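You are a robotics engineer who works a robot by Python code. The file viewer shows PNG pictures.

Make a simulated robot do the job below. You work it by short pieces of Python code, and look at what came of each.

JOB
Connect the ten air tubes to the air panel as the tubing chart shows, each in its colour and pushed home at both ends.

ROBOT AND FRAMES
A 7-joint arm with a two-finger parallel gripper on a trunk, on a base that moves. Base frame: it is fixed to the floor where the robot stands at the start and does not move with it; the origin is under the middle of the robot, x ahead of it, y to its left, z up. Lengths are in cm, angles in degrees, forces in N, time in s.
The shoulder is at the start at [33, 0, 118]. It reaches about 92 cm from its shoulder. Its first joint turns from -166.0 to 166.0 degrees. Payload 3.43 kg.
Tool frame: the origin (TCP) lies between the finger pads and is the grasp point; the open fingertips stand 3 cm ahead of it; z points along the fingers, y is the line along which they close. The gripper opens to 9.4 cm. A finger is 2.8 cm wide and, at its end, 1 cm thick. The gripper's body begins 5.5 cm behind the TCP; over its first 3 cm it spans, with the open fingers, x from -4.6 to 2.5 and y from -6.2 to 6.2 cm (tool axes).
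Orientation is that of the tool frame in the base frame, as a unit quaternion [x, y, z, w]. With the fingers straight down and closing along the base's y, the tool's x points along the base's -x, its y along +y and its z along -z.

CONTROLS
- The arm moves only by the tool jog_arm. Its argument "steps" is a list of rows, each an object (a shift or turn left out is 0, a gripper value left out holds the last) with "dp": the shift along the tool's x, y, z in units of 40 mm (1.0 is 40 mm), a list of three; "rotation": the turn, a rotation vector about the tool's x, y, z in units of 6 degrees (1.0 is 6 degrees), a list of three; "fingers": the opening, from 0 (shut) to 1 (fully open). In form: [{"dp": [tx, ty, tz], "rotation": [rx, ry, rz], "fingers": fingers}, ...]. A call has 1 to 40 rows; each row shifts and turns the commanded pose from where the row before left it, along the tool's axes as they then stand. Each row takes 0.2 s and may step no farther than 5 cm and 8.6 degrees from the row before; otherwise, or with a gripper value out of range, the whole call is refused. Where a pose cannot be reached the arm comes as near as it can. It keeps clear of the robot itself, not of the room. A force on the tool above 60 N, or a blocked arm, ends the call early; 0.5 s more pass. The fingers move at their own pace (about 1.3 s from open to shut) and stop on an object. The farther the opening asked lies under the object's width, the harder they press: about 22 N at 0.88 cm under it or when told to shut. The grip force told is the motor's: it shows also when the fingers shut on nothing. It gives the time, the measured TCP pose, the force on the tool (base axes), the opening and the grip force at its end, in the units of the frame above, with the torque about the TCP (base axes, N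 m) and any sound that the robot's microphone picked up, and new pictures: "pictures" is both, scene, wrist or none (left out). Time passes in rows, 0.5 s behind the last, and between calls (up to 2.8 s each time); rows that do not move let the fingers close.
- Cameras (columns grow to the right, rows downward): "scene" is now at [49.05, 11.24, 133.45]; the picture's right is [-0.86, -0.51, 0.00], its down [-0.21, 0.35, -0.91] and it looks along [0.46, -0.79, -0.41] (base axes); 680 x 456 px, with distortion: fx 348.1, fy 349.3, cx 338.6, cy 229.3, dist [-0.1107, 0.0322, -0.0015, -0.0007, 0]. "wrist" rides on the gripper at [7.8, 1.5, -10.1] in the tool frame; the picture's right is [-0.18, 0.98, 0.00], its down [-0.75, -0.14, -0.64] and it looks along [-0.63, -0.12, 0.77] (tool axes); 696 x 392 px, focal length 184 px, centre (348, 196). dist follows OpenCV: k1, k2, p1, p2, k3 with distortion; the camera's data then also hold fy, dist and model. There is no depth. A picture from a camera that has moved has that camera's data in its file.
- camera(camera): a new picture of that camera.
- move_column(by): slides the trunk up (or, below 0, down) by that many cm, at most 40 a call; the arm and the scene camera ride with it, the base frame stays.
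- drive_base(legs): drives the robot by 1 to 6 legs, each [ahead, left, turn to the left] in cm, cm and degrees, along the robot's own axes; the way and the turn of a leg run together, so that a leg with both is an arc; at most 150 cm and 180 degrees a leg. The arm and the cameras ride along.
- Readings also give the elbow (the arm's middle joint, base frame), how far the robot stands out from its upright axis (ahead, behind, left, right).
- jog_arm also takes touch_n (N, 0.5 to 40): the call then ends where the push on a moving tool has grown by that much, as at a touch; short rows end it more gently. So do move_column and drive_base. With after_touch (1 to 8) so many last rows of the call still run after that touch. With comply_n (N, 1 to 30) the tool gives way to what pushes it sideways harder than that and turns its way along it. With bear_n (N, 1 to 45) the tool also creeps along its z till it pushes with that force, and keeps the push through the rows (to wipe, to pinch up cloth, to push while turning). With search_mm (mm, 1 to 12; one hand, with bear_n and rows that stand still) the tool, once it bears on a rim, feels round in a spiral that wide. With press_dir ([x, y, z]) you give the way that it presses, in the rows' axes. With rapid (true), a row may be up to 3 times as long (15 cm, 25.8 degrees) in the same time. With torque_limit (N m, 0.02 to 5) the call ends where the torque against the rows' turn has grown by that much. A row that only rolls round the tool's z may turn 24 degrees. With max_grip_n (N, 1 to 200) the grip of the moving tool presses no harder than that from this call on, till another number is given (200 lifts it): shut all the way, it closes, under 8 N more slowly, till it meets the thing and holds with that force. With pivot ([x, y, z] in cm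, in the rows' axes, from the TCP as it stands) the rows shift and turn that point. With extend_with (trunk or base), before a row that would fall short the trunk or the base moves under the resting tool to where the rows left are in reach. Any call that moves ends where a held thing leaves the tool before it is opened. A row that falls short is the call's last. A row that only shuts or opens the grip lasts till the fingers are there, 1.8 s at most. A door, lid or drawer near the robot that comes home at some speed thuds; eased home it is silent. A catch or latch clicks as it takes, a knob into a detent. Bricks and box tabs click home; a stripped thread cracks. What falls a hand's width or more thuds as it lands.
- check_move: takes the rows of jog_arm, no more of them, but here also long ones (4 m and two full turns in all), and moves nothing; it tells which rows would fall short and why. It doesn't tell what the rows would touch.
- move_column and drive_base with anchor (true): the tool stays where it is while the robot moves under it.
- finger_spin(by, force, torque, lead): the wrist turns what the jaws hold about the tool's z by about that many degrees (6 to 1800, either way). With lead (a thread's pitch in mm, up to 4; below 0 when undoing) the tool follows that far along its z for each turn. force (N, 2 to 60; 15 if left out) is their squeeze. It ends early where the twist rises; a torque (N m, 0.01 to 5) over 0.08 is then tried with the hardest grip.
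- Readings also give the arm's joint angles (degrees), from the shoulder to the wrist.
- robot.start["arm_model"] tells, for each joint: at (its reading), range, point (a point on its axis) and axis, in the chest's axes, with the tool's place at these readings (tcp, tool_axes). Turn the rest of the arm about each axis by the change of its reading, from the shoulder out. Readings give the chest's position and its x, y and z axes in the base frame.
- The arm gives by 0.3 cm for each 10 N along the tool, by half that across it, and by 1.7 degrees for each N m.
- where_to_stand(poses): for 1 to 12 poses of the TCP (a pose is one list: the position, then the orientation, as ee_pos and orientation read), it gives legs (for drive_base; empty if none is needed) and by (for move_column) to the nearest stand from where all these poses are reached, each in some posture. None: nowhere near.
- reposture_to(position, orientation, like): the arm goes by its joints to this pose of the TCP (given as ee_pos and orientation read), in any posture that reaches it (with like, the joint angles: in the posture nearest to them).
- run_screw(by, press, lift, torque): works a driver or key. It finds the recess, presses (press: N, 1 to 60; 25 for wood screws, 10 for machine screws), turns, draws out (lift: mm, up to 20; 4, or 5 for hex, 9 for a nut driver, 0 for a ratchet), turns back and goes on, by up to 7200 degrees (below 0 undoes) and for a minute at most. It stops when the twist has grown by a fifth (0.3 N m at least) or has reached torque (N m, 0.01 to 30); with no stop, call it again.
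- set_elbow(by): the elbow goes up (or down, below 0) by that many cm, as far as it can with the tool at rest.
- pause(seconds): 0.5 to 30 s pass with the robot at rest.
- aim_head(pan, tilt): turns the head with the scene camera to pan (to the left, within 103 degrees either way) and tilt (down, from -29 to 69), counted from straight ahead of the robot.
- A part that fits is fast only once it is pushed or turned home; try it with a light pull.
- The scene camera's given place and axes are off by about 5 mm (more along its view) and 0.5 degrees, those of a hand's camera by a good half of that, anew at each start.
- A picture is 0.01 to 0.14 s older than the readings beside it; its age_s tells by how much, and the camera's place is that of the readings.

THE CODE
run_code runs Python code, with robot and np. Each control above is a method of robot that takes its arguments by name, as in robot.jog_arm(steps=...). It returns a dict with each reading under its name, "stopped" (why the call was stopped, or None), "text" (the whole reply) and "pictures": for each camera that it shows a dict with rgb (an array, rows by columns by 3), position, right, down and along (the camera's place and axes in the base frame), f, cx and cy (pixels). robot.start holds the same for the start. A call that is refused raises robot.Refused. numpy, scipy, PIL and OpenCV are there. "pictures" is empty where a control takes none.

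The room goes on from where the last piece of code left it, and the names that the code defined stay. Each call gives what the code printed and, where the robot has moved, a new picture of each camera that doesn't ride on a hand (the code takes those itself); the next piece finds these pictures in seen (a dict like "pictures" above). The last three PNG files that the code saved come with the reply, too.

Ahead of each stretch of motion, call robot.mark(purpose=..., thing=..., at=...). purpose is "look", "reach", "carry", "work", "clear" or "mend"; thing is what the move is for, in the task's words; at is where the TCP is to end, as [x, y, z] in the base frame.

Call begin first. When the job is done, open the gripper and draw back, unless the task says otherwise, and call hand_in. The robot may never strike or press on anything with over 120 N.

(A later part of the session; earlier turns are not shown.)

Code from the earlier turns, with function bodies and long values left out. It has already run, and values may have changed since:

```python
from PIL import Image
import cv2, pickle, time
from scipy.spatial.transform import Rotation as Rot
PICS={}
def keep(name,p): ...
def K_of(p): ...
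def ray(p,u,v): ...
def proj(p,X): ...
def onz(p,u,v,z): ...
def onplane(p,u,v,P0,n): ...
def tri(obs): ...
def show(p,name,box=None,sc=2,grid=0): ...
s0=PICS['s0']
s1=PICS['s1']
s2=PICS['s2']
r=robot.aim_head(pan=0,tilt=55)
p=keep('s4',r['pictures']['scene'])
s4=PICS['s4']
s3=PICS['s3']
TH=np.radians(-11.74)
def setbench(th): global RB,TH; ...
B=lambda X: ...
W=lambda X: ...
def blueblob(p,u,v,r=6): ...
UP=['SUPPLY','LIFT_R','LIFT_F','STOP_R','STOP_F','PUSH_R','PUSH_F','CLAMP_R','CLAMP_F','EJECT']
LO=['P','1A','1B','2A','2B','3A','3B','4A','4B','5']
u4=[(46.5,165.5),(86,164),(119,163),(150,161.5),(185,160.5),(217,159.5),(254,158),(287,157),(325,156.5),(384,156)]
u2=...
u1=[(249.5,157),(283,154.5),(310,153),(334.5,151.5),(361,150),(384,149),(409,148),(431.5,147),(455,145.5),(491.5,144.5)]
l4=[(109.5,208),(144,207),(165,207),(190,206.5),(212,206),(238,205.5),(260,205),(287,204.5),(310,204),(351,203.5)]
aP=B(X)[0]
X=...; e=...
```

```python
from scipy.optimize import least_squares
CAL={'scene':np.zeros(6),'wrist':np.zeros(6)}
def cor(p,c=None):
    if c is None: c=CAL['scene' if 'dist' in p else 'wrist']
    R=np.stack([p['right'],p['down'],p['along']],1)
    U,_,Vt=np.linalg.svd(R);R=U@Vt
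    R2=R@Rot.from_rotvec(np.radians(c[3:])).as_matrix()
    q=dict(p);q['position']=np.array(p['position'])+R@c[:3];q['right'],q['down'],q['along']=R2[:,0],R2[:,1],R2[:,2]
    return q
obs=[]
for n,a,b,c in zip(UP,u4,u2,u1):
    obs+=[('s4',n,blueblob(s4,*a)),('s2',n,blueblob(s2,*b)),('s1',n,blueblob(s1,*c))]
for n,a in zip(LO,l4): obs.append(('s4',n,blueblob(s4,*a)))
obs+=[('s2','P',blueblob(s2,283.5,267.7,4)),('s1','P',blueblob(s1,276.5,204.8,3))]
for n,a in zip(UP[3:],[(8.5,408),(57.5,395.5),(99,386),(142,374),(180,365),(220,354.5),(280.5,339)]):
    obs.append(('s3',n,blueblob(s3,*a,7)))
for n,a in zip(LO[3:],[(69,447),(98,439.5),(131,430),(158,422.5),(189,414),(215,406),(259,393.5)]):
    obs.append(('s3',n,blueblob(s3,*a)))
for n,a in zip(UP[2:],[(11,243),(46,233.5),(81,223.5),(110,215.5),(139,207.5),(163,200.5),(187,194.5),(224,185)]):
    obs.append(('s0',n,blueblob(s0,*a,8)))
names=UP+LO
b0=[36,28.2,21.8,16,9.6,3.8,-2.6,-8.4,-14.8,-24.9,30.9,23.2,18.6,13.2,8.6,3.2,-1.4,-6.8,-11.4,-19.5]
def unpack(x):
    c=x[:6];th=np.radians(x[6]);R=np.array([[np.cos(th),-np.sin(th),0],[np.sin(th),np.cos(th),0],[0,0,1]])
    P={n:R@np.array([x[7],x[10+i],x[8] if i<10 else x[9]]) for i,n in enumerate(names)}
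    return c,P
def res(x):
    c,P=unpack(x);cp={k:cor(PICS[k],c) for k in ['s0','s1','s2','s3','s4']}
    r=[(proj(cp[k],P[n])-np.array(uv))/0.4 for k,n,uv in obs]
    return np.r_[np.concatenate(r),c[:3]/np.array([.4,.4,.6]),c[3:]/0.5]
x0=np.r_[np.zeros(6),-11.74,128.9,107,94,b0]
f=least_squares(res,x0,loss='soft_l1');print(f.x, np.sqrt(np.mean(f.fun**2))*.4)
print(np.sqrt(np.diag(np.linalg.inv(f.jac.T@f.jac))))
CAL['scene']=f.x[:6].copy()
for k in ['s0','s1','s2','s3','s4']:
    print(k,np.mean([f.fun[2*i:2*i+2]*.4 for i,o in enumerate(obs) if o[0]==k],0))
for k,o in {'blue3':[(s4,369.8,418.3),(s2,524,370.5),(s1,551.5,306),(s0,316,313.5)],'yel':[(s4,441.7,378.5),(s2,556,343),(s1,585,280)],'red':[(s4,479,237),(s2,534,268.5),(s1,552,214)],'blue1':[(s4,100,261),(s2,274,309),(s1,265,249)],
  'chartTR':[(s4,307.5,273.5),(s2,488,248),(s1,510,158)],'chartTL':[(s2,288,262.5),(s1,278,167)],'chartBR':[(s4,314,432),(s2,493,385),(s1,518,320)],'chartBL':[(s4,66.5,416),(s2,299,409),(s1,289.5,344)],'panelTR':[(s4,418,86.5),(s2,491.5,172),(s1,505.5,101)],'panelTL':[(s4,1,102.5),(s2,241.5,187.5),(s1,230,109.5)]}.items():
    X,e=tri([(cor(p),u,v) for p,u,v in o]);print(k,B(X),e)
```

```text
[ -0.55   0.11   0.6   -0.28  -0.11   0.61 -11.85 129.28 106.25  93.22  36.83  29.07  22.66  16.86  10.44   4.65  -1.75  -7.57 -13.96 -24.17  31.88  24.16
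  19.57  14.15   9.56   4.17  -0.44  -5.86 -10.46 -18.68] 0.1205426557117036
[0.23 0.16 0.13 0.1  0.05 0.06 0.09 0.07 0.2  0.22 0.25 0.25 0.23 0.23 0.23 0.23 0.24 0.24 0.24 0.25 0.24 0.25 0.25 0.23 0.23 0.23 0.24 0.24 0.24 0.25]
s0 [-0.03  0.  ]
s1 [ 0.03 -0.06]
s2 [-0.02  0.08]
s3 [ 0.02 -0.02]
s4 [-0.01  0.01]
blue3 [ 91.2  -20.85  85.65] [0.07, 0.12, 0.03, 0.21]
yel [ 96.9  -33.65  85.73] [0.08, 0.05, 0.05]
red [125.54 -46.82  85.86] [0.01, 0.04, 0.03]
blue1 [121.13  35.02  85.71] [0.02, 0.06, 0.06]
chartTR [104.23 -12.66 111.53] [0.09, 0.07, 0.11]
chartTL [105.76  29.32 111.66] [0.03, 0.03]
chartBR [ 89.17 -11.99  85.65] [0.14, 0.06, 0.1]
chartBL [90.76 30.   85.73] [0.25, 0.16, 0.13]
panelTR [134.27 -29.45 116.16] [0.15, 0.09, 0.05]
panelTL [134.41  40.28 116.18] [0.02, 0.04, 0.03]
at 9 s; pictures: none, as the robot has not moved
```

```python
setbench(np.radians(f.x[6]))
PORT={n:np.array([f.x[7],f.x[10+i],f.x[8] if i<10 else f.x[9]]) for i,n in enumerate(names)}
AM=robot.start['arm_model']
Q0=np.array(AM['at']);AP=np.array(AM['point']);AX=np.array(AM['axis']);AX/=np.linalg.norm(AX,axis=1)[:,None]
RNG=np.array(AM['range']);T0=np.array(AM['tcp']);TR0=np.array(AM['tool_axes']).T
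def fk(q):
    R=np.eye(3);t=np.zeros(3);pts=[];axs=[]
    for i in range(7):
        p=R@AP[i]+t;a=R@AX[i];pts.append(p);axs.append(a)
        Ri=Rot.from_rotvec(a*np.radians(q[i]-Q0[i])).as_matrix()
        R=Ri@R;t=Ri@(t-p)+p
    return R@T0+t,R@TR0,np.array(pts),np.array(axs)
for q in ([0,0,0,0,0,0,0],[0,90,0,0,0,0,0],[0,90,0,90,0,0,0],[0,90,0,0,0,45,0]):
    a,R,p,ax=fk(q);print(q,a,'elbow',p[3],'wrist',p[5],'x',R[:,0],'z',R[:,2])
st=robot.start
Rt=Rot.from_quat(st['orientation']).as_matrix();Pt=np.array(st['ee_pos'])
c=show(s0,'a.png',(400,60,600,320),4)
cs=cor(s0)
def dot(c,uv,box,sc,col=(255,0,0),r=3): cv2.circle(c,(int((uv[0]-box[0]+.5)*sc),int((uv[1]-box[1]+.5)*sc)),r,col,-1)
for X in [(0,4.7,3),(1.4,4.7,3),(-1.4,4.7,3),(1.4,5.7,3),(-1.4,5.7,3),(1.4,-4.7,3),(-1.4,-4.7,3),(-4.6,6.2,-5.5),(2.5,6.2,-5.5),(-4.6,6.2,-8.5),(2.5,6.2,-8.5),(7.8,1.5,-10.1),(0,0,-20.5),(0,0,-13.5)]:
    dot(c,proj(cs,Pt+Rt@np.array(X)),(400,60),4)
Image.fromarray(c).save('a.png')
```

```text
[0, 0, 0, 0, 0, 0, 0] [ -0.    -6.46 -90.48] elbow [  3.74  -0.   -37.07] wrist [ -0.    -6.46 -69.98] x [-1.  0. -0.] z [ 0.  0. -1.]
[0, 90, 0, 0, 0, 0, 0] [90.5  -6.44  0.04] elbow [37.09  0.    3.78] wrist [70.   -6.44  0.04] x [ 0. -0. -1.] z [1. 0. 0.]
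[0, 90, 0, 90, 0, 0, 0] [40.83 -6.44 57.18] elbow [37.09  0.    3.78] wrist [40.83 -6.44 36.68] x [1. 0. 0.] z [-0.  0.  1.]
[0, 90, 0, 0, 0, 45, 0] [84.5  -6.45 14.53] elbow [37.09  0.    3.78] wrist [70.   -6.44  0.04] x [ 0.71  0.   -0.71] z [0.71 0.   0.71]
at 9 s; pictures: a.png
```

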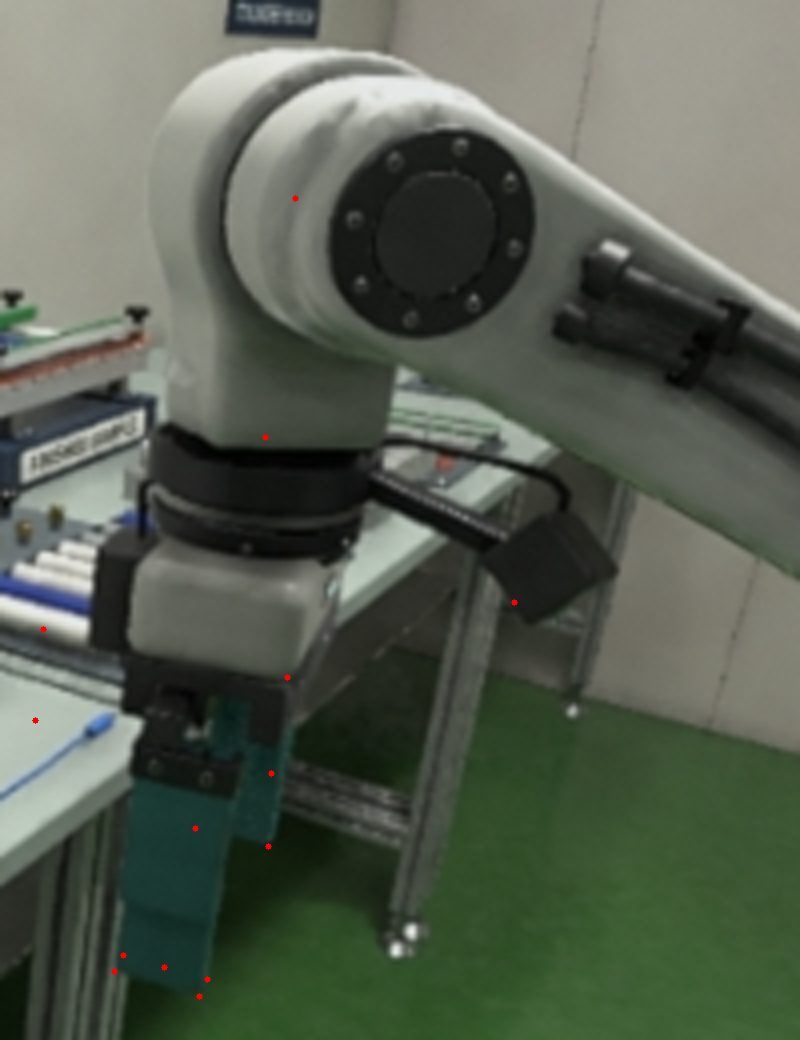

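```python
w=keep('w1',robot.camera(camera='wrist')['pictures']['wrist'])
show(w,'a.png',sc=2)
w0=robot.start['pictures']['wrist']
c=show(w0,'b.png',(200,110,520,260),5)
for X in [(1.4,4.7,3),(-1.4,4.7,3),(1.4,5.7,3),(1.4,-4.7,3),(-1.4,-4.7,3),(1.4,-5.7,3),(1.4,4.7,0),(1.4,-4.7,0),(-1.4,4.7,0),(-1.4,-4.7,0)]:
    dot(c,proj(w0,Pt+Rt@np.array(X)),(200,110),5)
Image.fromarray(c).save('b.png')
print(Rt.T@(w0['position']-Pt),Rt.T@np.stack([w0['right'],w0['down'],w0['along']],1))
```

```text
[  7.78   1.52 -10.29] [[-0.19 -0.75 -0.63]
 [ 0.98 -0.14 -0.12]
 [ 0.   -0.64  0.77]]
at 9 s; pictures: a.png, b.png
```

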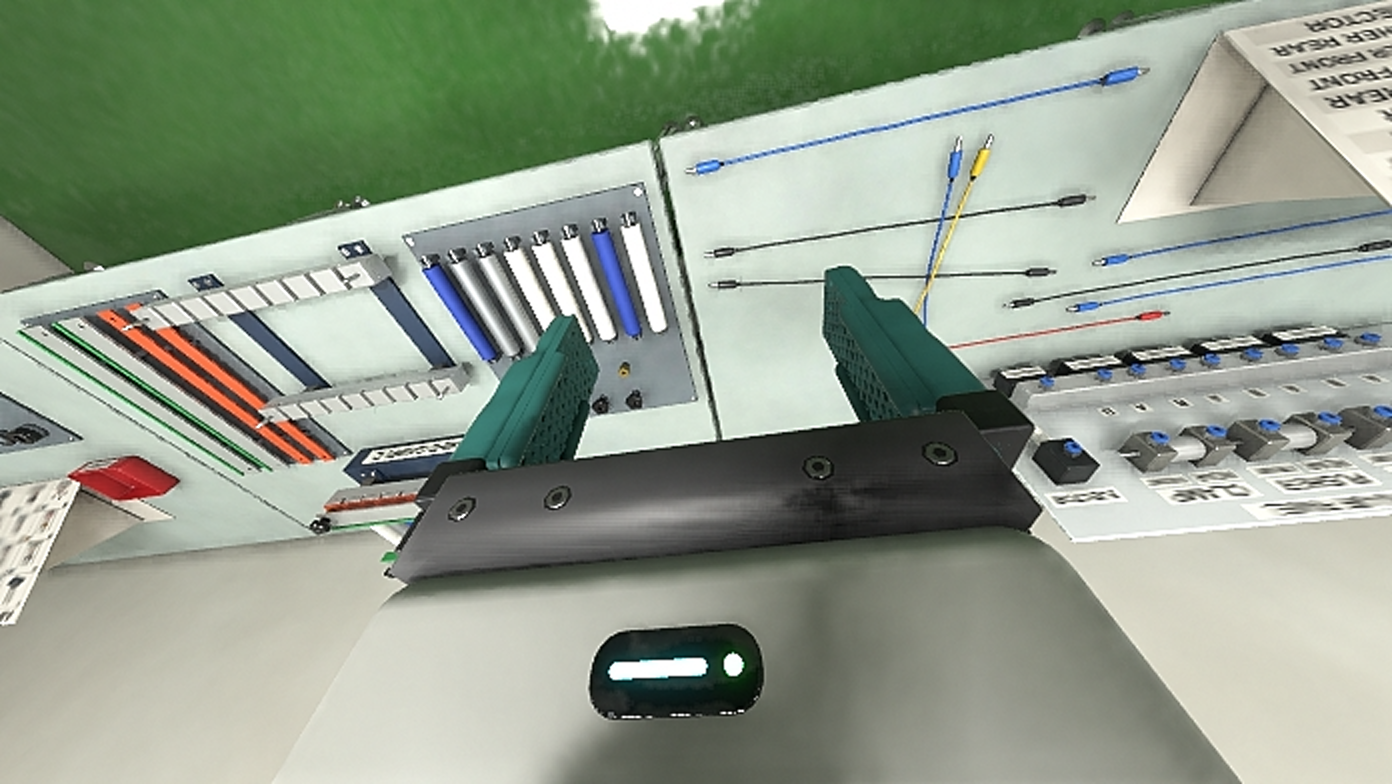

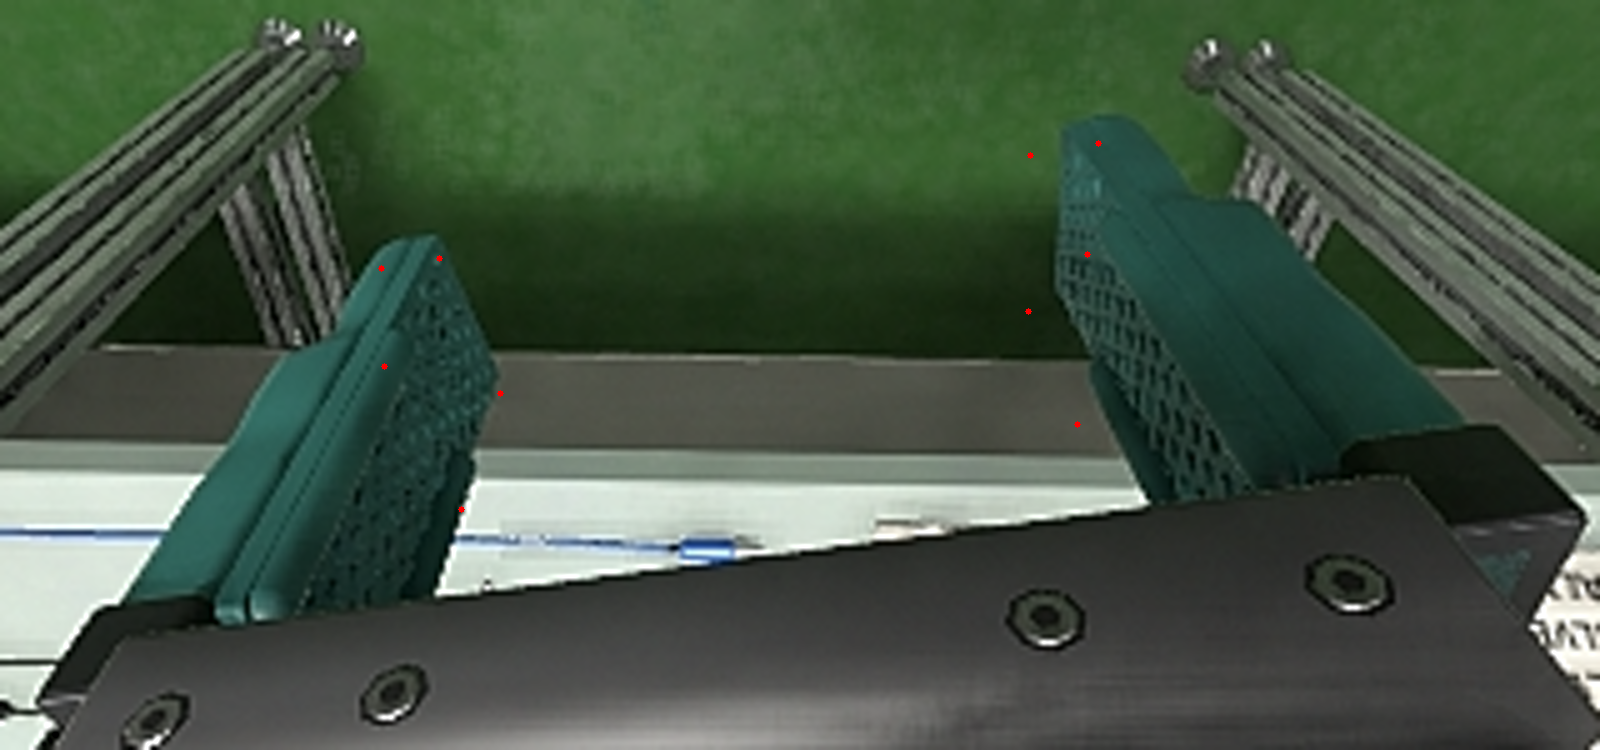

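```python
show(w,'a.png',(480,0,696,280),5)
show(s4,'b.png',(60,180,400,330),4)
show(s2,'c.png',(220,200,680,440),3)
```

```text
at 9 s; pictures: a.png, b.png, c.png
```

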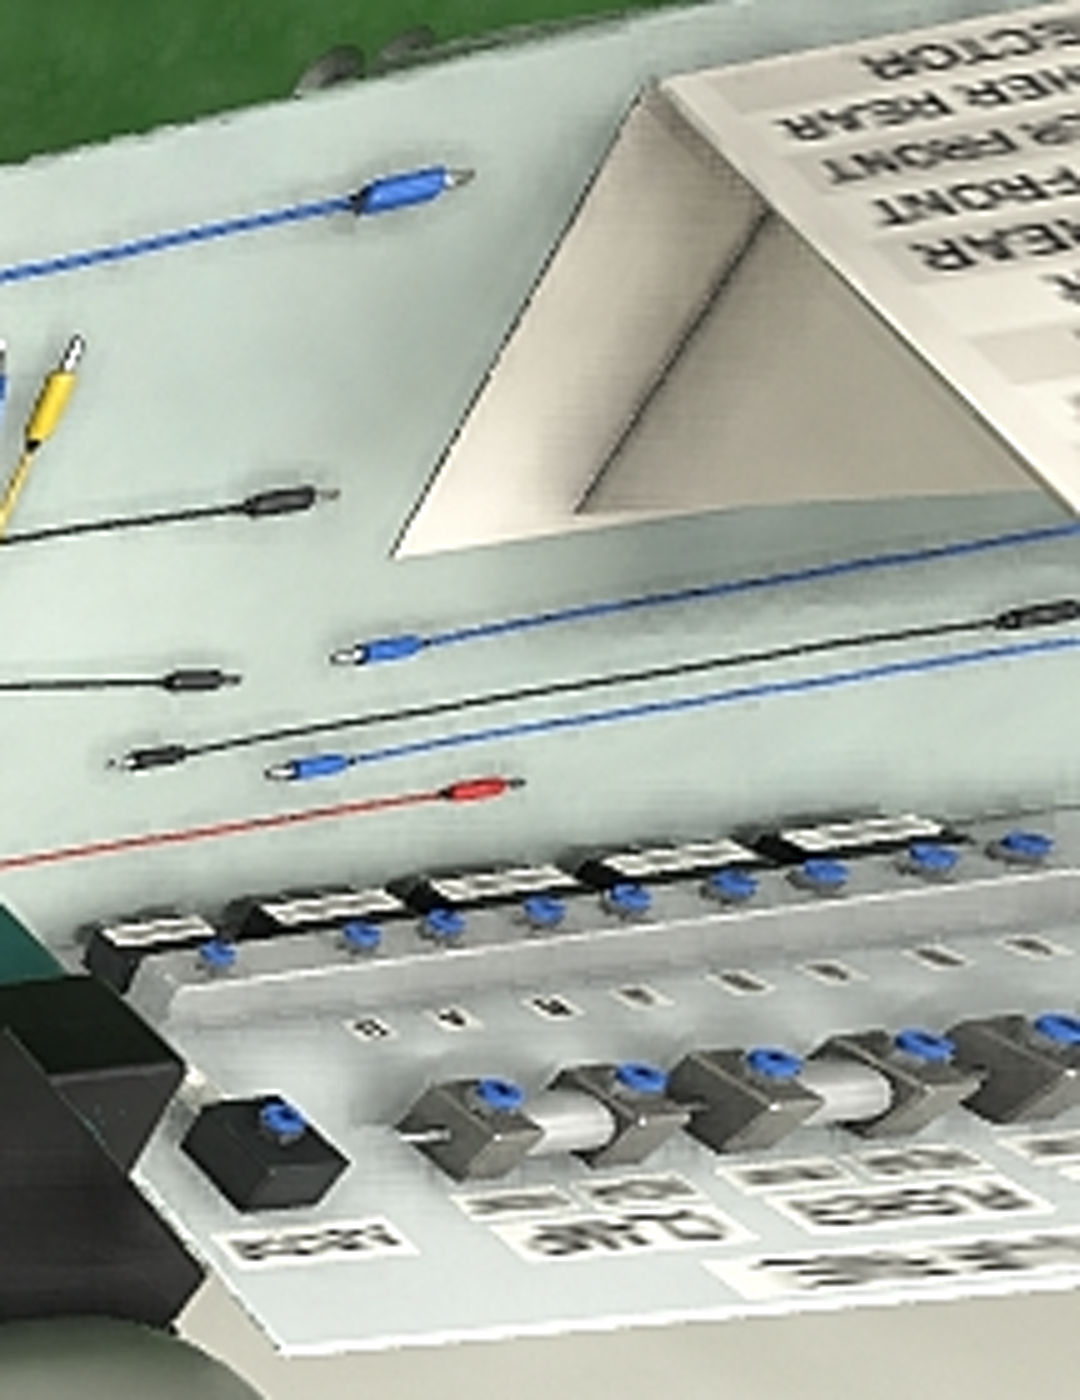

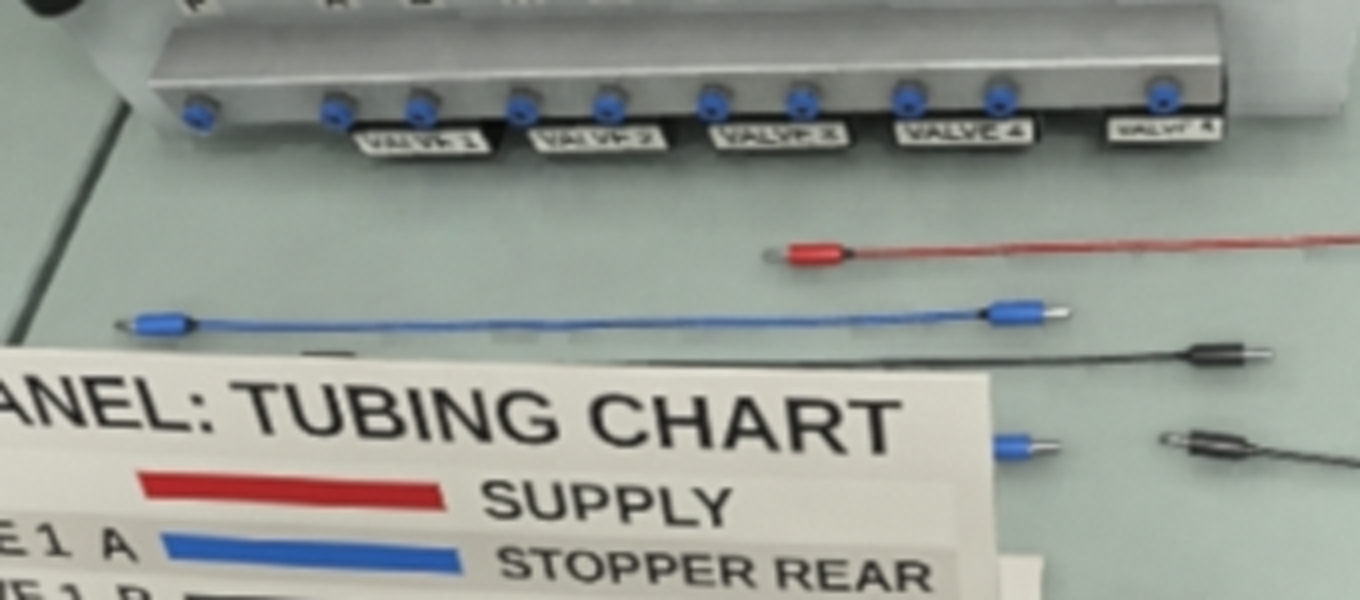

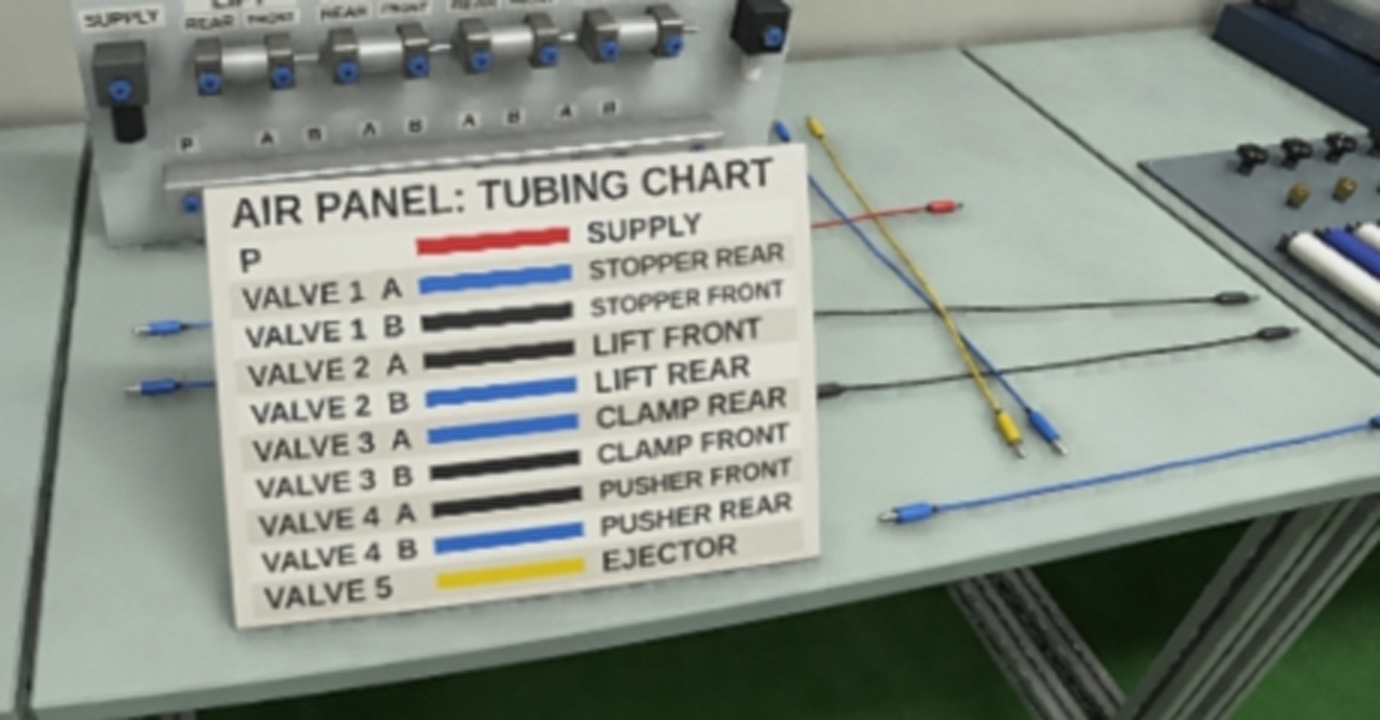

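```python
ZT=85.1; ZP=85.7
c4=cor(s4)
plugs={'redL':((251,244),(271,243.5)),'redR':((490,237),(471,237.3)),'blueA_L':((89,261),(108,261)),'blueA_R':((327,258),(307,258.3)),
'blackA_R':((378,268.5),(357,268.5)),'blueB_R':((325,291.5),(305,291.7)),'blackB_L':((349.5,289.7),(372,291.7)),'blackB_R':((612,317),(590,314.7)),
'blackC_L':((348,341),(372,341)),'blackC_R':((622,341),(600,341)),'blueC_L':((352,419),(379,418.3)),'blueC_R':((652,402.5),(627,403.7)),
'yelF':((439,171),(439.5,185.5)),'yelN':((441,396),(442,370)),'blueD_F':((421.7,171),(421,186)),'blueD_N':((462.5,398),(458,371))}
for k,(a,b) in plugs.items():
    t=B(onz(c4,*a,ZP));r_=B(onz(c4,*b,ZP));d=t-r_;print(k,t,r_,'len %.1f yaw %.0f'%(np.linalg.norm(d),np.degrees(np.arctan2(d[1],d[0]))))
print('blueB_L',B(onz(cor(s2),262,329,ZP)),'blackA_L',B(onz(w,688,123,ZP)))
print('foot',B(onz(c4,320,319,85.3)),B(onz(w,559,111,85.3)),B(onz(w,595,102,85.3)))
r=robot.camera(camera='wrist');print(r.keys())
print('back edge',B(onz(c4,540,138,ZT)),B(onz(c4,430,136,ZT)))
print('chest',B([57.66,-48.94,137.66]))
Rt=Rot.from_quat([0.106, 0.994, -0.001, 0.0]).as_matrix();print(Rt.T@(w['position']-np.array([74.52,-85.25,129.06])))
```

```text
redL [124.96   2.5   85.7 ] [125.02  -1.79  85.7 ] len 4.3 yaw 91
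redR [125.67 -49.12  85.7 ] [125.7  -44.84  85.7 ] len 4.3 yaw -90
blueA_L [121.08  37.89  85.7 ] [121.07  33.42  85.7 ] len 4.5 yaw 90
blueA_R [121.28 -13.71  85.7 ] [121.29  -9.59  85.7 ] len 4.1 yaw -90
blackA_R [118.64 -24.02  85.7 ] [118.73 -19.77  85.7 ] len 4.2 yaw -91
blueB_R [113.81 -13.35  85.7 ] [113.83  -9.46  85.7 ] len 3.9 yaw -90
blackB_L [114.1  -18.11  85.7 ] [113.59 -22.47  85.7 ] len 4.4 yaw 83
blackB_R [106.49 -69.3   85.7 ] [107.19 -64.88  85.7 ] len 4.5 yaw -99
blackC_L [104.04 -17.54  85.7 ] [103.95 -21.85  85.7 ] len 4.3 yaw 89
blackC_R [101.75 -69.2   85.7 ] [102.   -64.77  85.7 ] len 4.4 yaw -93
blueC_L [ 91.14 -17.84  85.7 ] [ 91.14 -22.21  85.7 ] len 4.4 yaw 90
blueC_R [ 91.02 -69.73  85.7 ] [ 91.08 -65.14  85.7 ] len 4.6 yaw -91
yelF [145.39 -41.37  85.7 ] [140.62 -40.6   85.7 ] len 4.8 yaw -9
yelN [ 94.21 -32.86  85.7 ] [ 98.45 -33.71  85.7 ] len 4.3 yaw 169
blueD_F [145.43 -37.02  85.7 ] [140.52 -36.08  85.7 ] len 5.0 yaw -11
blueD_N [ 93.72 -36.46  85.7 ] [ 98.16 -36.49  85.7 ] len 4.4 yaw 180
blueB_L [114.15  38.24  85.7 ] blackA_L [118.4   25.25  85.7 ]
foot [108.41 -12.43  85.3 ] [108.02 -12.23  85.3 ] [107.3   -3.96  85.3 ]
dict_keys(['stopped', 'text', 'taken', 'pictures'])
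back edge [158.57 -73.08  85.1 ] [159.13 -41.61  85.1 ]
chest [ 66.48 -36.06 137.66]
[  7.78   1.39 -10.18]
at 9 s; pictures: none, as the robot has not moved
```

```python
def toolR(yaw,tilt,lean=0):
    # bench axes; yaw: direction the plug points (0 = at the panel); tilt: fingers lean forward; lean>0: hand's body leans to the plug's right
    R=np.diag([-1.,1,-1])
    return Rot.from_euler('z',yaw,degrees=True).as_matrix()@Rot.from_euler('x',lean,degrees=True).as_matrix()@Rot.from_euler('y',-tilt,degrees=True).as_matrix()@R
print(toolR(0,20),toolR(0,0,20)[:,2])
def fkfast(q):
    R=np.eye(3);t=np.zeros(3);pts=np.zeros((7,3));axs=np.zeros((7,3))
    for i in range(7):
        p=R@AP[i]+t;a=R@AX[i];pts[i]=p;axs[i]=a
        th=np.radians(q[i]-Q0[i]);Kx=np.array([[0,-a[2],a[1]],[a[2],0,-a[0]],[-a[1],a[0],0]])
        Ri=np.eye(3)+np.sin(th)*Kx+(1-np.cos(th))*Kx@Kx
        R=Ri@R;t=Ri@(t-p)+p
    return R@T0+t,R@TR0,pts,axs
fk=fkfast
def jac(q):
    p,R,pts,ax=fk(q);return p,R,np.vstack([np.cross(ax,p-pts).T,ax.T*20]),pts,ax
def ik(P,R,q0,fix=None,it=60):
    q=np.array(q0,float)
    if fix: q[fix[0]]=fix[1]
    for k in range(it):
        p,Rc,J,pts,ax=jac(q)
        e=np.r_[P-p,20*Rot.from_matrix(R@Rc.T).as_rotvec()]
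        if np.linalg.norm(e)<0.02: return q,True
        if fix: J[:,fix[0]]=0
        dq=np.degrees(J.T@np.linalg.solve(J@J.T+0.5*np.eye(6),e));m=np.abs(dq).max()
        if m>15:dq*=15/m
        q=np.clip(q+dq,RNG[:,0],RNG[:,1])
    return q,False
def samp(a,b,n=12): return np.linspace(a,b,n)
CH=[np.array(x,float) for x in ([105.8,29.5,111.7],[104.2,-12.7,111.6],[89.2,-12.2,85.2],[90.8,30,85.2])]
chart=np.concatenate([samp(CH[0]+(CH[3]-CH[0])*t,CH[1]+(CH[2]-CH[1])*t,43) for t in np.linspace(0,1,25)]+[samp([108.3+(100-108.3)*t,-4,85+20*t],[109.3+(101-109.3)*t,21,85+20*t],20) for t in np.linspace(0,1,10)])
panel=np.concatenate([samp([134.3,-29.5,z],[134.3,40.3,z],70) for z in np.linspace(86,116.2,20)]+[samp([129.5,-25,z],[129.5,38,z],60) for z in (93.2,106.3,108)])
from scipy.spatial import cKDTree
TC,TP=cKDTree(chart),cKDTree(panel)
def armpts(q,chest,Rch=np.eye(3)):
    p,R,pts,ax=fk(q);Wf=pts[5]-6.45*ax[5]
    E=pts[4]-ax[4]*((pts[4]-pts[3])@ax[4])
    S=[(samp(pts[1],pts[3]),6.5),(samp(pts[3]-5*ax[3],pts[3]+5*ax[3],4),6.5),(samp(E,Wf,18),4.7),(samp(pts[5]+ax[5],Wf-ax[5],5),4.9),(samp(pts[5],p-R[:,2]*12,5),4.2)]
    X=np.concatenate([s for s,r in S]);r=np.concatenate([[r]*len(s) for s,r in S])
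    return X@Rch.T+chest,r
def clear(q,chest,Rch=np.eye(3)):
    X,r=armpts(q,chest,Rch);return (TC.query(X)[0]-r).min(),(TP.query(X)[0]-r).min()
def pose_for(sleeve,yaw,tilt,lean=0,back=1.3):
    # sleeve: centre of the sleeve. finger's rear corner 'back' cm behind it and 0.5 under the axis
    R=toolR(yaw,tilt,lean);d=np.array([np.cos(np.radians(yaw)),np.sin(np.radians(yaw)),0]);up=np.cross(d,R[:,1])
    corner=np.array(sleeve)-back*d-0.5*up
    return corner-R@np.array([1.4,0,3]),R
def table(P,R,chest,seed=(20,100,-130,70,30,20,0)):
    out=[];q=np.array(seed,float)
    for j3 in (-145,-130,-115,-100,-85,-70):
        q2,ok=ik(P-chest,R,q,(2,j3))
        if ok:
            q=q2;c=clear(q,chest);out.append('  J3 %d q %s elbow %s chart %.1f panel %.1f'%(j3,np.round(q),np.round(fk(q)[2][3]+chest),*c))
    return '\n'.join(out)
chest=np.array([72,5,139.])
for n,(s,y,t) in {'P':([127.5,31.9,93.2],0,20),'2B':([127.5,9.6,93.2],0,20),'4B':([127.5,-10.5,93.2],0,20),'SUP':([127.5,36.8,106.2],0,10),'blueA_L':([121.1,35,85.7],90,20),'blackA_L':([118.4,25,85.7],90,20),'blueB_L':([114.1,35.3,85.7],90,20),'blueB_R':([113.8,-10.6,85.7],-90,0),'red_L':([125,-.4,85.7],90,20)}.items():
    print(n);print(table(*pose_for(s,y,t),chest))
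```

```text
[[-0.94  0.    0.34]
 [ 0.    1.    0.  ]
 [-0.34  0.   -0.94]] [ 0.    0.34 -0.94]
P
  J3 -145 q [  -4.   96. -145.   90.   67.  -39.  113.] elbow [109.  10. 140.] chart 2.4 panel 3.0
  J3 -130 q [   4.   87. -130.   89.   61.  -52.  104.] elbow [109.   5. 134.] chart 2.1 panel 3.0
  J3 -115 q [  10.   75. -115.   88.   52.  -65.   95.] elbow [107.   2. 128.] chart 2.1 panel 3.0
  J3 -100 q [  12.   62. -100.   87.   41.  -77.   84.] elbow [104.   2. 121.] chart -0.9 panel 3.0
  J3 -85 q [ 11.  50. -85.  85.  31. -84.  73.] elbow [101.   3. 115.] chart -3.3 panel 3.0
  J3 -70 q [  6.  41. -70.  83.  21. -88.  63.] elbow [ 98.   6. 112.] chart -4.3 panel 3.0
2B
  J3 -145 q [  26.   97. -145.  104.   47.  -36.  107.] elbow [106. -10. 140.] chart 3.0 panel 3.0
  J3 -130 q [  36.   86. -130.  104.   48.  -51.   91.] elbow [103. -14. 134.] chart 2.6 panel 3.0
  J3 -115 q [  44.   70. -115.  103.   43.  -66.   76.] elbow [ 99. -16. 125.] chart 2.3 panel 3.0
  J3 -100 q [  47.   53. -100.  102.   34.  -79.   60.] elbow [ 95. -14. 116.] chart -2.7 panel 3.0
  J3 -85 q [ 45.  39. -85. 100.  25. -87.  47.] elbow [ 91.  -9. 110.] chart -4.1 panel 3.0
  J3 -70 q [ 38.  29. -70.  99.  17. -91.  37.] elbow [ 89.  -4. 107.] chart -4.2 panel 3.0
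4B
  J3 -145 q [  48.   97. -145.  100.   51.  -26.   81.] elbow [ 98. -21. 140.] chart 3.4 panel 3.0
  J3 -130 q [  57.   86. -130.  100.   54.  -40.   65.] elbow [ 95. -24. 134.] chart 3.8 panel 3.0
  J3 -115 q [  64.   72. -115.   99.   51.  -56.   51.] elbow [ 90. -25. 126.] chart 1.9 panel 3.0
  J3 -100 q [  67.   57. -100.   98.   43.  -70.   38.] elbow [ 87. -22. 118.] chart -1.5 panel 3.0
  J3 -85 q [ 65.  43. -85.  97.  35. -80.  26.] elbow [ 86. -17. 112.] chart -3.8 panel 3.0
  J3 -70 q [ 59.  34. -70.  96.  27. -86.  16.] elbow [ 86. -12. 109.] chart -4.5 panel 3.0
SUP
  J3 -145 q [ -14.  112. -145.   84.  116.  -41.   80.] elbow [106.  16. 150.] chart 16.1 panel 6.2
  J3 -130 q [  -6.  105. -130.   85.  100.  -52.   85.] elbow [108.  11. 146.] chart 15.8 panel 6.2
  J3 -115 q [   1.   96. -115.   86.   87.  -65.   86.] elbow [109.   8. 141.] chart 15.8 panel 6.2
  J3 -100 q [   4.   84. -100.   85.   74.  -78.   84.] elbow [109.   6. 134.] chart 11.6 panel 6.2
  J3 -85 q [  4.  72. -85.  84.  61. -91.  79.] elbow [107.   6. 128.] chart 4.8 panel 6.2
  J3 -70 q [  -0.   61.  -70.   82.   48. -100.   71.] elbow [105.   9. 122.] chart 0.4 panel 6.2
blueA_L
  J3 -145 q [   1.   82. -145.   62.  -37.   25.  118.] elbow [108.   6. 131.] chart 9.8 panel 0.1
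  J3 -130 q [   6.   75. -130.   58.  -60.   34.  128.] elbow [107.   4. 127.] chart 5.6 panel -1.0
  J3 -115 q [  10.   68. -115.   57.  -79.   43.  132.] elbow [106.   2. 124.] chart 1.6 panel -1.5
  J3 -100 q [  13.   61. -100.   57.  -95.   52.  133.] elbow [104.   2. 120.] chart -1.1 panel -1.5
  J3 -85 q [  13.   53.  -85.   57. -109.   61.  131.] elbow [102.   2. 117.] chart -2.0 panel -1.3
  J3 -70 q [  12.   46.  -70.   58. -121.   68.  128.] elbow [ 99.   3. 114.] chart -4.1 panel -1.0
blackA_L
  J3 -145 q [  16.   84. -145.   75.  -48.   21.  120.] elbow [108.  -3. 132.] chart 8.2 panel 2.6
  J3 -130 q [  22.   77. -130.   73.  -72.   33.  131.] elbow [106.  -6. 128.] chart 6.3 panel 1.4
  J3 -115 q [  28.   67. -115.   72.  -90.   46.  133.] elbow [103.  -8. 123.] chart 1.8 panel 1.1
  J3 -100 q [  33.   56. -100.   73. -105.   58.  131.] elbow [100.  -8. 118.] chart -1.8 panel 1.3
  J3 -85 q [  34.   45.  -85.   74. -118.   69.  127.] elbow [ 96.  -7. 113.] chart -4.2 panel 1.8
  J3 -70 q [  33.   36.  -70.   75. -130.   78.  121.] elbow [ 93.  -4. 110.] chart -4.0 panel 2.4
blueB_L
  J3 -145 q [   3.   87. -145.   96.   61.  -17.   26.] elbow [109.   6. 134.] chart -1.1 panel 9.6
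  J3 -130 q [  12.   77. -130.   97.   64.  -34.   10.] elbow [107.   0. 128.] chart -1.8 panel 9.5
  J3 -115 q [  20.   62. -115.   96.   59.  -51.   -3.] elbow [103.  -3. 120.] chart -2.8 panel 9.5
  J3 -100 q [  24.   47. -100.   95.   51.  -67.  -14.] elbow [ 98.  -2. 113.] chart -4.3 panel 9.5
  J3 -85 q [ 22.  34. -85.  94.  42. -78. -25.] elbow [ 93.   1. 108.] chart -4.5 panel 9.6
  J3 -70 q [ 16.  26. -70.  93.  35. -84. -32.] elbow [ 89.   4. 106.] chart -4.2 panel 9.7
blueB_R
  J3 -145 q [  50.   89. -145.   81.  -80.   36.  -63.] elbow [ 97. -22. 135.] chart 4.6 panel 7.5
  J3 -130 q [  59.   80. -130.   81.  -95.   49.  -63.] elbow [ 93. -25. 130.] chart 4.6 panel 7.4
  J3 -115 q [  67.   69. -115.   82. -109.   64.  -66.] elbow [ 88. -25. 124.] chart 4.0 panel 7.8
  J3 -100 q [  73.   56. -100.   83. -123.   78.  -73.] elbow [ 84. -23. 118.] chart 2.6 panel 8.7
  J3 -85 q [  76.   42.  -85.   85. -138.   90.  -83.] elbow [ 82. -18. 112.] chart 1.2 panel 10.0
  J3 -70 q [  75.   30.  -70.   87. -151.   98.  -94.] elbow [ 81. -13. 108.] chart -0.9 panel 10.8
red_L
  J3 -145 q [  39.   81. -145.   60.  -32.   39.   78.] elbow [101. -16. 130.] chart 7.6 panel -0.6
  J3 -130 q [  44.   75. -130.   56.  -53.   47.   86.] elbow [ 99. -17. 127.] chart 6.0 panel -0.4
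  J3 -115 q [  47.   68. -115.   55.  -72.   55.   90.] elbow [ 97. -17. 124.] chart 4.0 panel -0.4
  J3 -100 q [  49.   61. -100.   54.  -88.   63.   92.] elbow [ 96. -17. 120.] chart 1.9 panel -0.6
  J3 -85 q [  50.   53.  -85.   54. -102.   71.   91.] elbow [ 94. -16. 117.] chart -0.1 panel -0.5
  J3 -70 q [  49.   47.  -70.   55. -116.   79.   89.] elbow [ 93. -14. 114.] chart -1.6 panel -0.4
at 9 s; pictures: none, as the robot has not moved
```

```python
def armpts(q,chest,Rch=np.eye(3)):
    p,R,pts,ax=fk(q);Wf=pts[5]-6.45*ax[5]
    E=pts[4]-ax[4]*((pts[4]-pts[3])@ax[4])
    M=(E+Wf)/2
    S=[(samp(pts[1],pts[3]),6.5),(samp(pts[3]-5*ax[3],pts[3]+5*ax[3],4),6.5),(samp(E,M,9),5),(samp(M,Wf,9),4.0),(samp(pts[5],Wf-.5*ax[5],5),4.3),(samp(pts[5],p-R[:,2]*12,5),4.0)]
    X=np.concatenate([s for s,r in S]);r=np.concatenate([[r]*len(s) for s,r in S])
    return X@Rch.T+chest,r
def sol(P,R,chest,j3):
    for seed in ((20,90,j3,90,70,-45,60),(40,80,j3,80,100,-45,-30),(40,80,j3,80,80,-45,130),(0,80,j3,60,120,-35,-60)):
        q,ok=ik(P-chest,R,seed,(2,j3))
        if ok and q[5]<0: return q
    return None
KEY={'P':([127.5,31.9,93.2],0,20),'2B':([127.5,9.6,93.2],0,20),'4B':([127.5,-10.5,93.2],0,20),'SUP':([127.5,36.8,106.2],0,10),'blueA_L':([121.1,35,85.7],90,20),'blackA_L':([118.4,25,85.7],90,20),'blueB_L':([114.1,35.3,85.7],90,20),'blueB_R':([113.8,-10.6,85.7],-90,0),'blueB_R20':([113.8,-10.6,85.7],-90,20),'red_L':([125,-.4,85.7],90,20),'end':([118,-25,85.7],-90,0),'blackB_L':([114,-21,85.7],83,20),'blackC_L':([104,-20.4,85.7],89,20)}
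for ch in ([66,5,139],[66,20,139],[66,35,139],[74,20,139],[74,35,139],[80,20,139]):
    ch=np.array(ch,float);print(ch)
    for n,(s,y,t) in KEY.items():
        o=''
        for j3 in (-142,-125):
            q=sol(*pose_for(s,y,t),ch,j3)
            o+=' | none' if q is None else ' | %s %.1f %.1f'%(np.round(q).astype(int),*clear(q,ch))
        print('   %-9s'%n,o)
```

```text
[ 66.   5. 139.]
   P          | [  -6   91 -142   75   79  -39   95] 3.2 3.2 | [   2   83 -125   74   67  -52   90] 3.3 3.2
   2B         | [  23   94 -142   92   61  -34   92] 3.7 3.2 | [  32   83 -125   91   56  -49   79] 3.8 3.2
   4B         | [  42   94 -142   87   70  -26   64] 5.0 3.2 | [  50   84 -125   87   65  -41   54] 4.4 3.2
   SUP        | [ -15  104 -142   65  121  -49   66] 18.0 6.4 | [  -8   98 -125   67  103  -58   72] 17.6 6.4
   blueA_L    | [  -9   84 -142   59  139  -28  -49] 5.1 4.1 | [   1   77 -125   64  107  -35  -34] 3.7 4.1
   blackA_L   | [   8   88 -142   82  116  -20  -35] 2.9 6.8 | [  20   77 -125   83   90  -36  -27] 1.6 6.8
   blueB_L    | [  -1   87 -142   85   95  -18   -6] -2.1 11.1 | [   9   76 -125   85   80  -35   -8] -2.3 11.1
   blueB_R    | [  46   88 -142   93   83  -38  141] -1.2 11.4 | [  57   75 -125   92   71  -57  136] -2.7 11.4
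   blueB_R20  | [  40   85 -142   95   66  -58  161] -2.5 11.4 | [  51   71 -125   94   54  -76  150] -3.3 11.4
   red_L      | [  23   83 -142   51  151  -43  -92] 8.6 0.2 | [  32   77 -125   57  123  -47  -79] 6.0 0.2
   end        | [  45   84 -142   62  114  -42  100] 6.4 7.2 | [  53   77 -125   64   93  -53  104] 5.7 7.2
   blackB_L   | [  50   85 -142   63  144  -42 -101] 8.9 10.3 | [  60   78 -125   68  117  -50  -87] 8.2 11.8
   blackC_L   | [  64   90 -142   89  124  -34  -92] 4.9 21.1 | [  77   78 -125   91   98  -51  -81] 5.0 21.6
[ 66.  20. 139.]
   P          | [  14   94 -142   89   64  -36   96] 3.2 3.2 | [  23   83 -125   88   58  -51   85] 3.5 3.2
   2B         | [  38   94 -142   90   65  -28   74] 3.9 3.2 | [  47   83 -125   90   61  -43   62] 3.7 3.2
   4B         | [  46   92 -142   68  109  -24   17] 7.7 3.2 | [  54   84 -125   69   89  -36   21] 5.9 3.2
   SUP        | [   3  111 -142   86  113  -40   67] 18.0 6.4 | [  13  103 -125   87   96  -53   72] 17.6 6.4
   blueA_L    | [  11   87 -142   74  131  -25  -54] 5.8 4.1 | [  22   78 -125   78  100  -37  -40] 3.5 4.1
   blackA_L   | [  25   89 -142   84  123  -24  -56] 3.9 6.8 | [  37   77 -125   86   94  -39  -44] 1.3 6.8
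   blueB_L    | [  20   87 -142   96   87  -19  -15] -2.2 11.1 | [  32   74 -125   95   76  -39  -21] -2.9 11.1
   blueB_R    | [  52   86 -142   75  103  -39  108] 0.1 11.4 | [  62   77 -125   75   85  -53  110] -1.8 11.4
   blueB_R20  | [  52   84 -142   84   67  -52  141] -2.8 11.4 | [  61   73 -125   83   56  -67  132] -3.6 11.4
   red_L      | none | none
   end        | none | none
   blackB_L   | none | none
   blackC_L   | [  61   81 -142   47  146  -57 -126] 5.3 17.2 | [  69   77 -125   52  123  -62 -117] 5.4 18.2
[ 66.  35. 139.]
   P          | [  31   94 -142   92   61  -31   84] 3.6 3.2 | [  40   83 -125   92   57  -47   71] 3.1 3.2
   2B         | [  46   93 -142   78   91  -23   37] 5.7 3.2 | [  54   84 -125   77   78  -37   34] 4.6 3.2
   4B         | none | none
   SUP        | [  20  114 -142   93  110  -36   57] 18.4 6.4 | [  30  104 -125   94   94  -50   62] 18.4 6.4
   blueA_L    | [  25   87 -142   73  138  -30  -75] 6.5 4.1 | [  37   78 -125   77  107  -41  -59] 3.3 4.1
   blackA_L   | [  36   88 -142   73  139  -34  -86] 5.1 6.8 | [  47   79 -125   77  109  -44  -70] 1.9 6.8
   blueB_L    | [  36   89 -142   95  106  -22  -47] -1.1 11.1 | [  49   76 -125   95   85  -42  -43] -2.7 11.1
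   blueB_R    | none | none
   blueB_R20  | [  54   80 -142   58   84  -44  110] -2.6 11.4 | [  60   73 -125   57   69  -55  106] -3.0 11.4
   red_L      | none | none
   end        | none | none
   blackB_L   | none | none
   blackC_L   | none | none
[ 74.  20. 139.]
   P          | [  20   95 -142  106   48  -43  112] 3.4 3.2 | [  31   80 -125  105   46  -60   95] 3.2 3.2
   2B         | [  48   95 -142  106   45  -34   88] 3.7 3.2 | [  59   80 -125  106   47  -51   69] 3.5 3.2
   4B         | [  60   95 -142   90   75  -21   44] 6.0 3.2 | [  69   84 -125   90   70  -38   34] 5.0 3.2
   SUP        | [   7  118 -142  107   96  -35   88] 16.6 6.4 | [  18  107 -125  107   85  -51   89] 16.6 6.4
   blueA_L    | [  22   87 -142   98   81  -20  -11] 4.8 4.1 | [  34   74 -125   97   74  -40  -19] 3.1 4.1
   blackA_L   | [  37   87 -142  104   79  -22  -21] 2.5 6.8 | [  50   72 -125  104   72  -45  -30] 0.1 6.8
   blueB_L    | [  30   83 -142  109   54  -26   10] -1.3 11.1 | [  44   66 -125  110   57  -50  -11] -3.1 11.1
   blueB_R    | [  66   88 -142   93   83  -38  122] -0.6 11.4 | [  77   75 -125   93   71  -57  116] -2.4 11.4
   blueB_R20  | [  65   84 -142  100   53  -57  148] -2.9 11.4 | [  76   69 -125   98   44  -74  133] -3.4 11.4
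   red_L      | [  43   85 -142   62  145  -43 -102] 9.9 -0.5 | [  52   78 -125   67  118  -50  -89] 6.3 0.2
   end        | [  55   80 -142   45  124  -47   72] 4.6 5.1 | [  61   75 -125   48  102  -54   78] 2.8 5.8
   blackB_L   | [  58   79 -142   39  150  -60 -124] 5.4 7.8 | [  65   75 -125   44  128  -62 -115] 4.8 8.7
   blackC_L   | [  74   86 -142   69  137  -48 -121] 6.1 17.7 | [  84   78 -125   72  112  -58 -110] 5.7 18.9
[ 74.  35. 139.]
   P          | [  40   95 -142  108   43  -38   98] 3.1 3.2 | [  51   80 -125  108   44  -55   78] 3.1 3.2
   2B         | [  58   95 -142   96   62  -24   60] 4.5 3.2 | [  68   83 -125   96   61  -41   45] 3.9 3.2
   4B         | [  55   89 -142   52  138  -32  -25] 10.8 3.2 | [  63   83 -125   56  110  -38  -12] 8.2 3.2
   SUP        | [  26  119 -142  114   90  -31   78] 17.1 6.4 | [  38  108 -125  113   82  -49   77] 17.2 6.4
   blueA_L    | [  37   89 -142   97  101  -22  -43] 5.4 4.1 | [  51   75 -125   98   83  -43  -42] 2.0 4.1
   blackA_L   | [  49   90 -142   97  110  -25  -63] 4.2 6.8 | [  62   76 -125   97   88  -46  -57] 0.8 6.8
   blueB_L    | [  49   85 -142  111   70  -26  -22] -2.2 11.1 | [  64   68 -125  111   67  -52  -35] -3.4 11.1
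   blueB_R    | [  63   83 -142   60  116  -43   79] 1.9 10.1 | [  71   76 -125   61   94  -53   83] -0.2 10.6
   blueB_R20  | [  68   83 -142   79   66  -46  123] -3.0 11.4 | [  77   73 -125   78   55  -59  114] -3.2 11.4
   red_L      | none | none
   end        | none | none
   blackB_L   | none | none
   blackC_L   | none | none
[ 80.  20. 139.]
   P          | [  23   94 -142  116   39  -50  120] 3.9 3.2 | [  36   76 -125  116   38  -68   98] 3.1 3.2
   2B         | [  56   93 -142  116   35  -40   93] 3.7 3.2 | [  69   75 -125  117   39  -58   68] 2.9 3.2
   4B         | [  69   95 -142  101   58  -23   55] 5.5 3.2 | [  79   83 -125  101   60  -41   38] 4.5 3.2
   SUP        | [   9  120 -142  120   83  -34  104] 16.1 6.4 | [  21  108 -125  120   78  -52  100] 16.2 6.4
   blueA_L    | [  29   84 -142  108   57  -25    7] 5.2 4.1 | [  43   67 -125  108   59  -48  -12] 1.0 4.1
   blackA_L   | [  47   83 -142  114   59  -28   -9] 2.4 6.8 | [  63   64 -125  114   60  -55  -28] -2.6 6.8
   blueB_L    | [  37   78 -142  118   41  -35   15] -0.5 11.1 | [  57   53 -125  119   46  -64  -15] -4.2 11.1
   blueB_R    | [  76   87 -142  103   71  -41  127] -1.1 11.4 | [  88   72 -125  102   62  -62  117] -2.9 11.4
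   blueB_R20  | [  75   82 -142  108   44  -62  149] -3.2 11.4 | [  90   62 -125  107   34  -81  128] -3.4 11.4
   red_L      | [  52   89 -142   81  133  -35  -92] 11.0 0.1 | [  64   79 -125   84  105  -48  -79] 5.8 0.2
   end        | [  66   85 -142   67  110  -41   84] 6.4 6.5 | [  75   77 -125   68   90  -53   87] 3.8 6.9
   blackB_L   | [  69   84 -142   60  143  -50 -119] 7.9 8.3 | [  78   78 -125   64  118  -58 -108] 6.5 9.4
   blackC_L   | [  83   88 -142   79  129  -45 -119] 6.2 18.0 | [  95   79 -125   82  105  -58 -109] 5.6 19.1
at 9 s; pictures: none, as the robot has not moved
```

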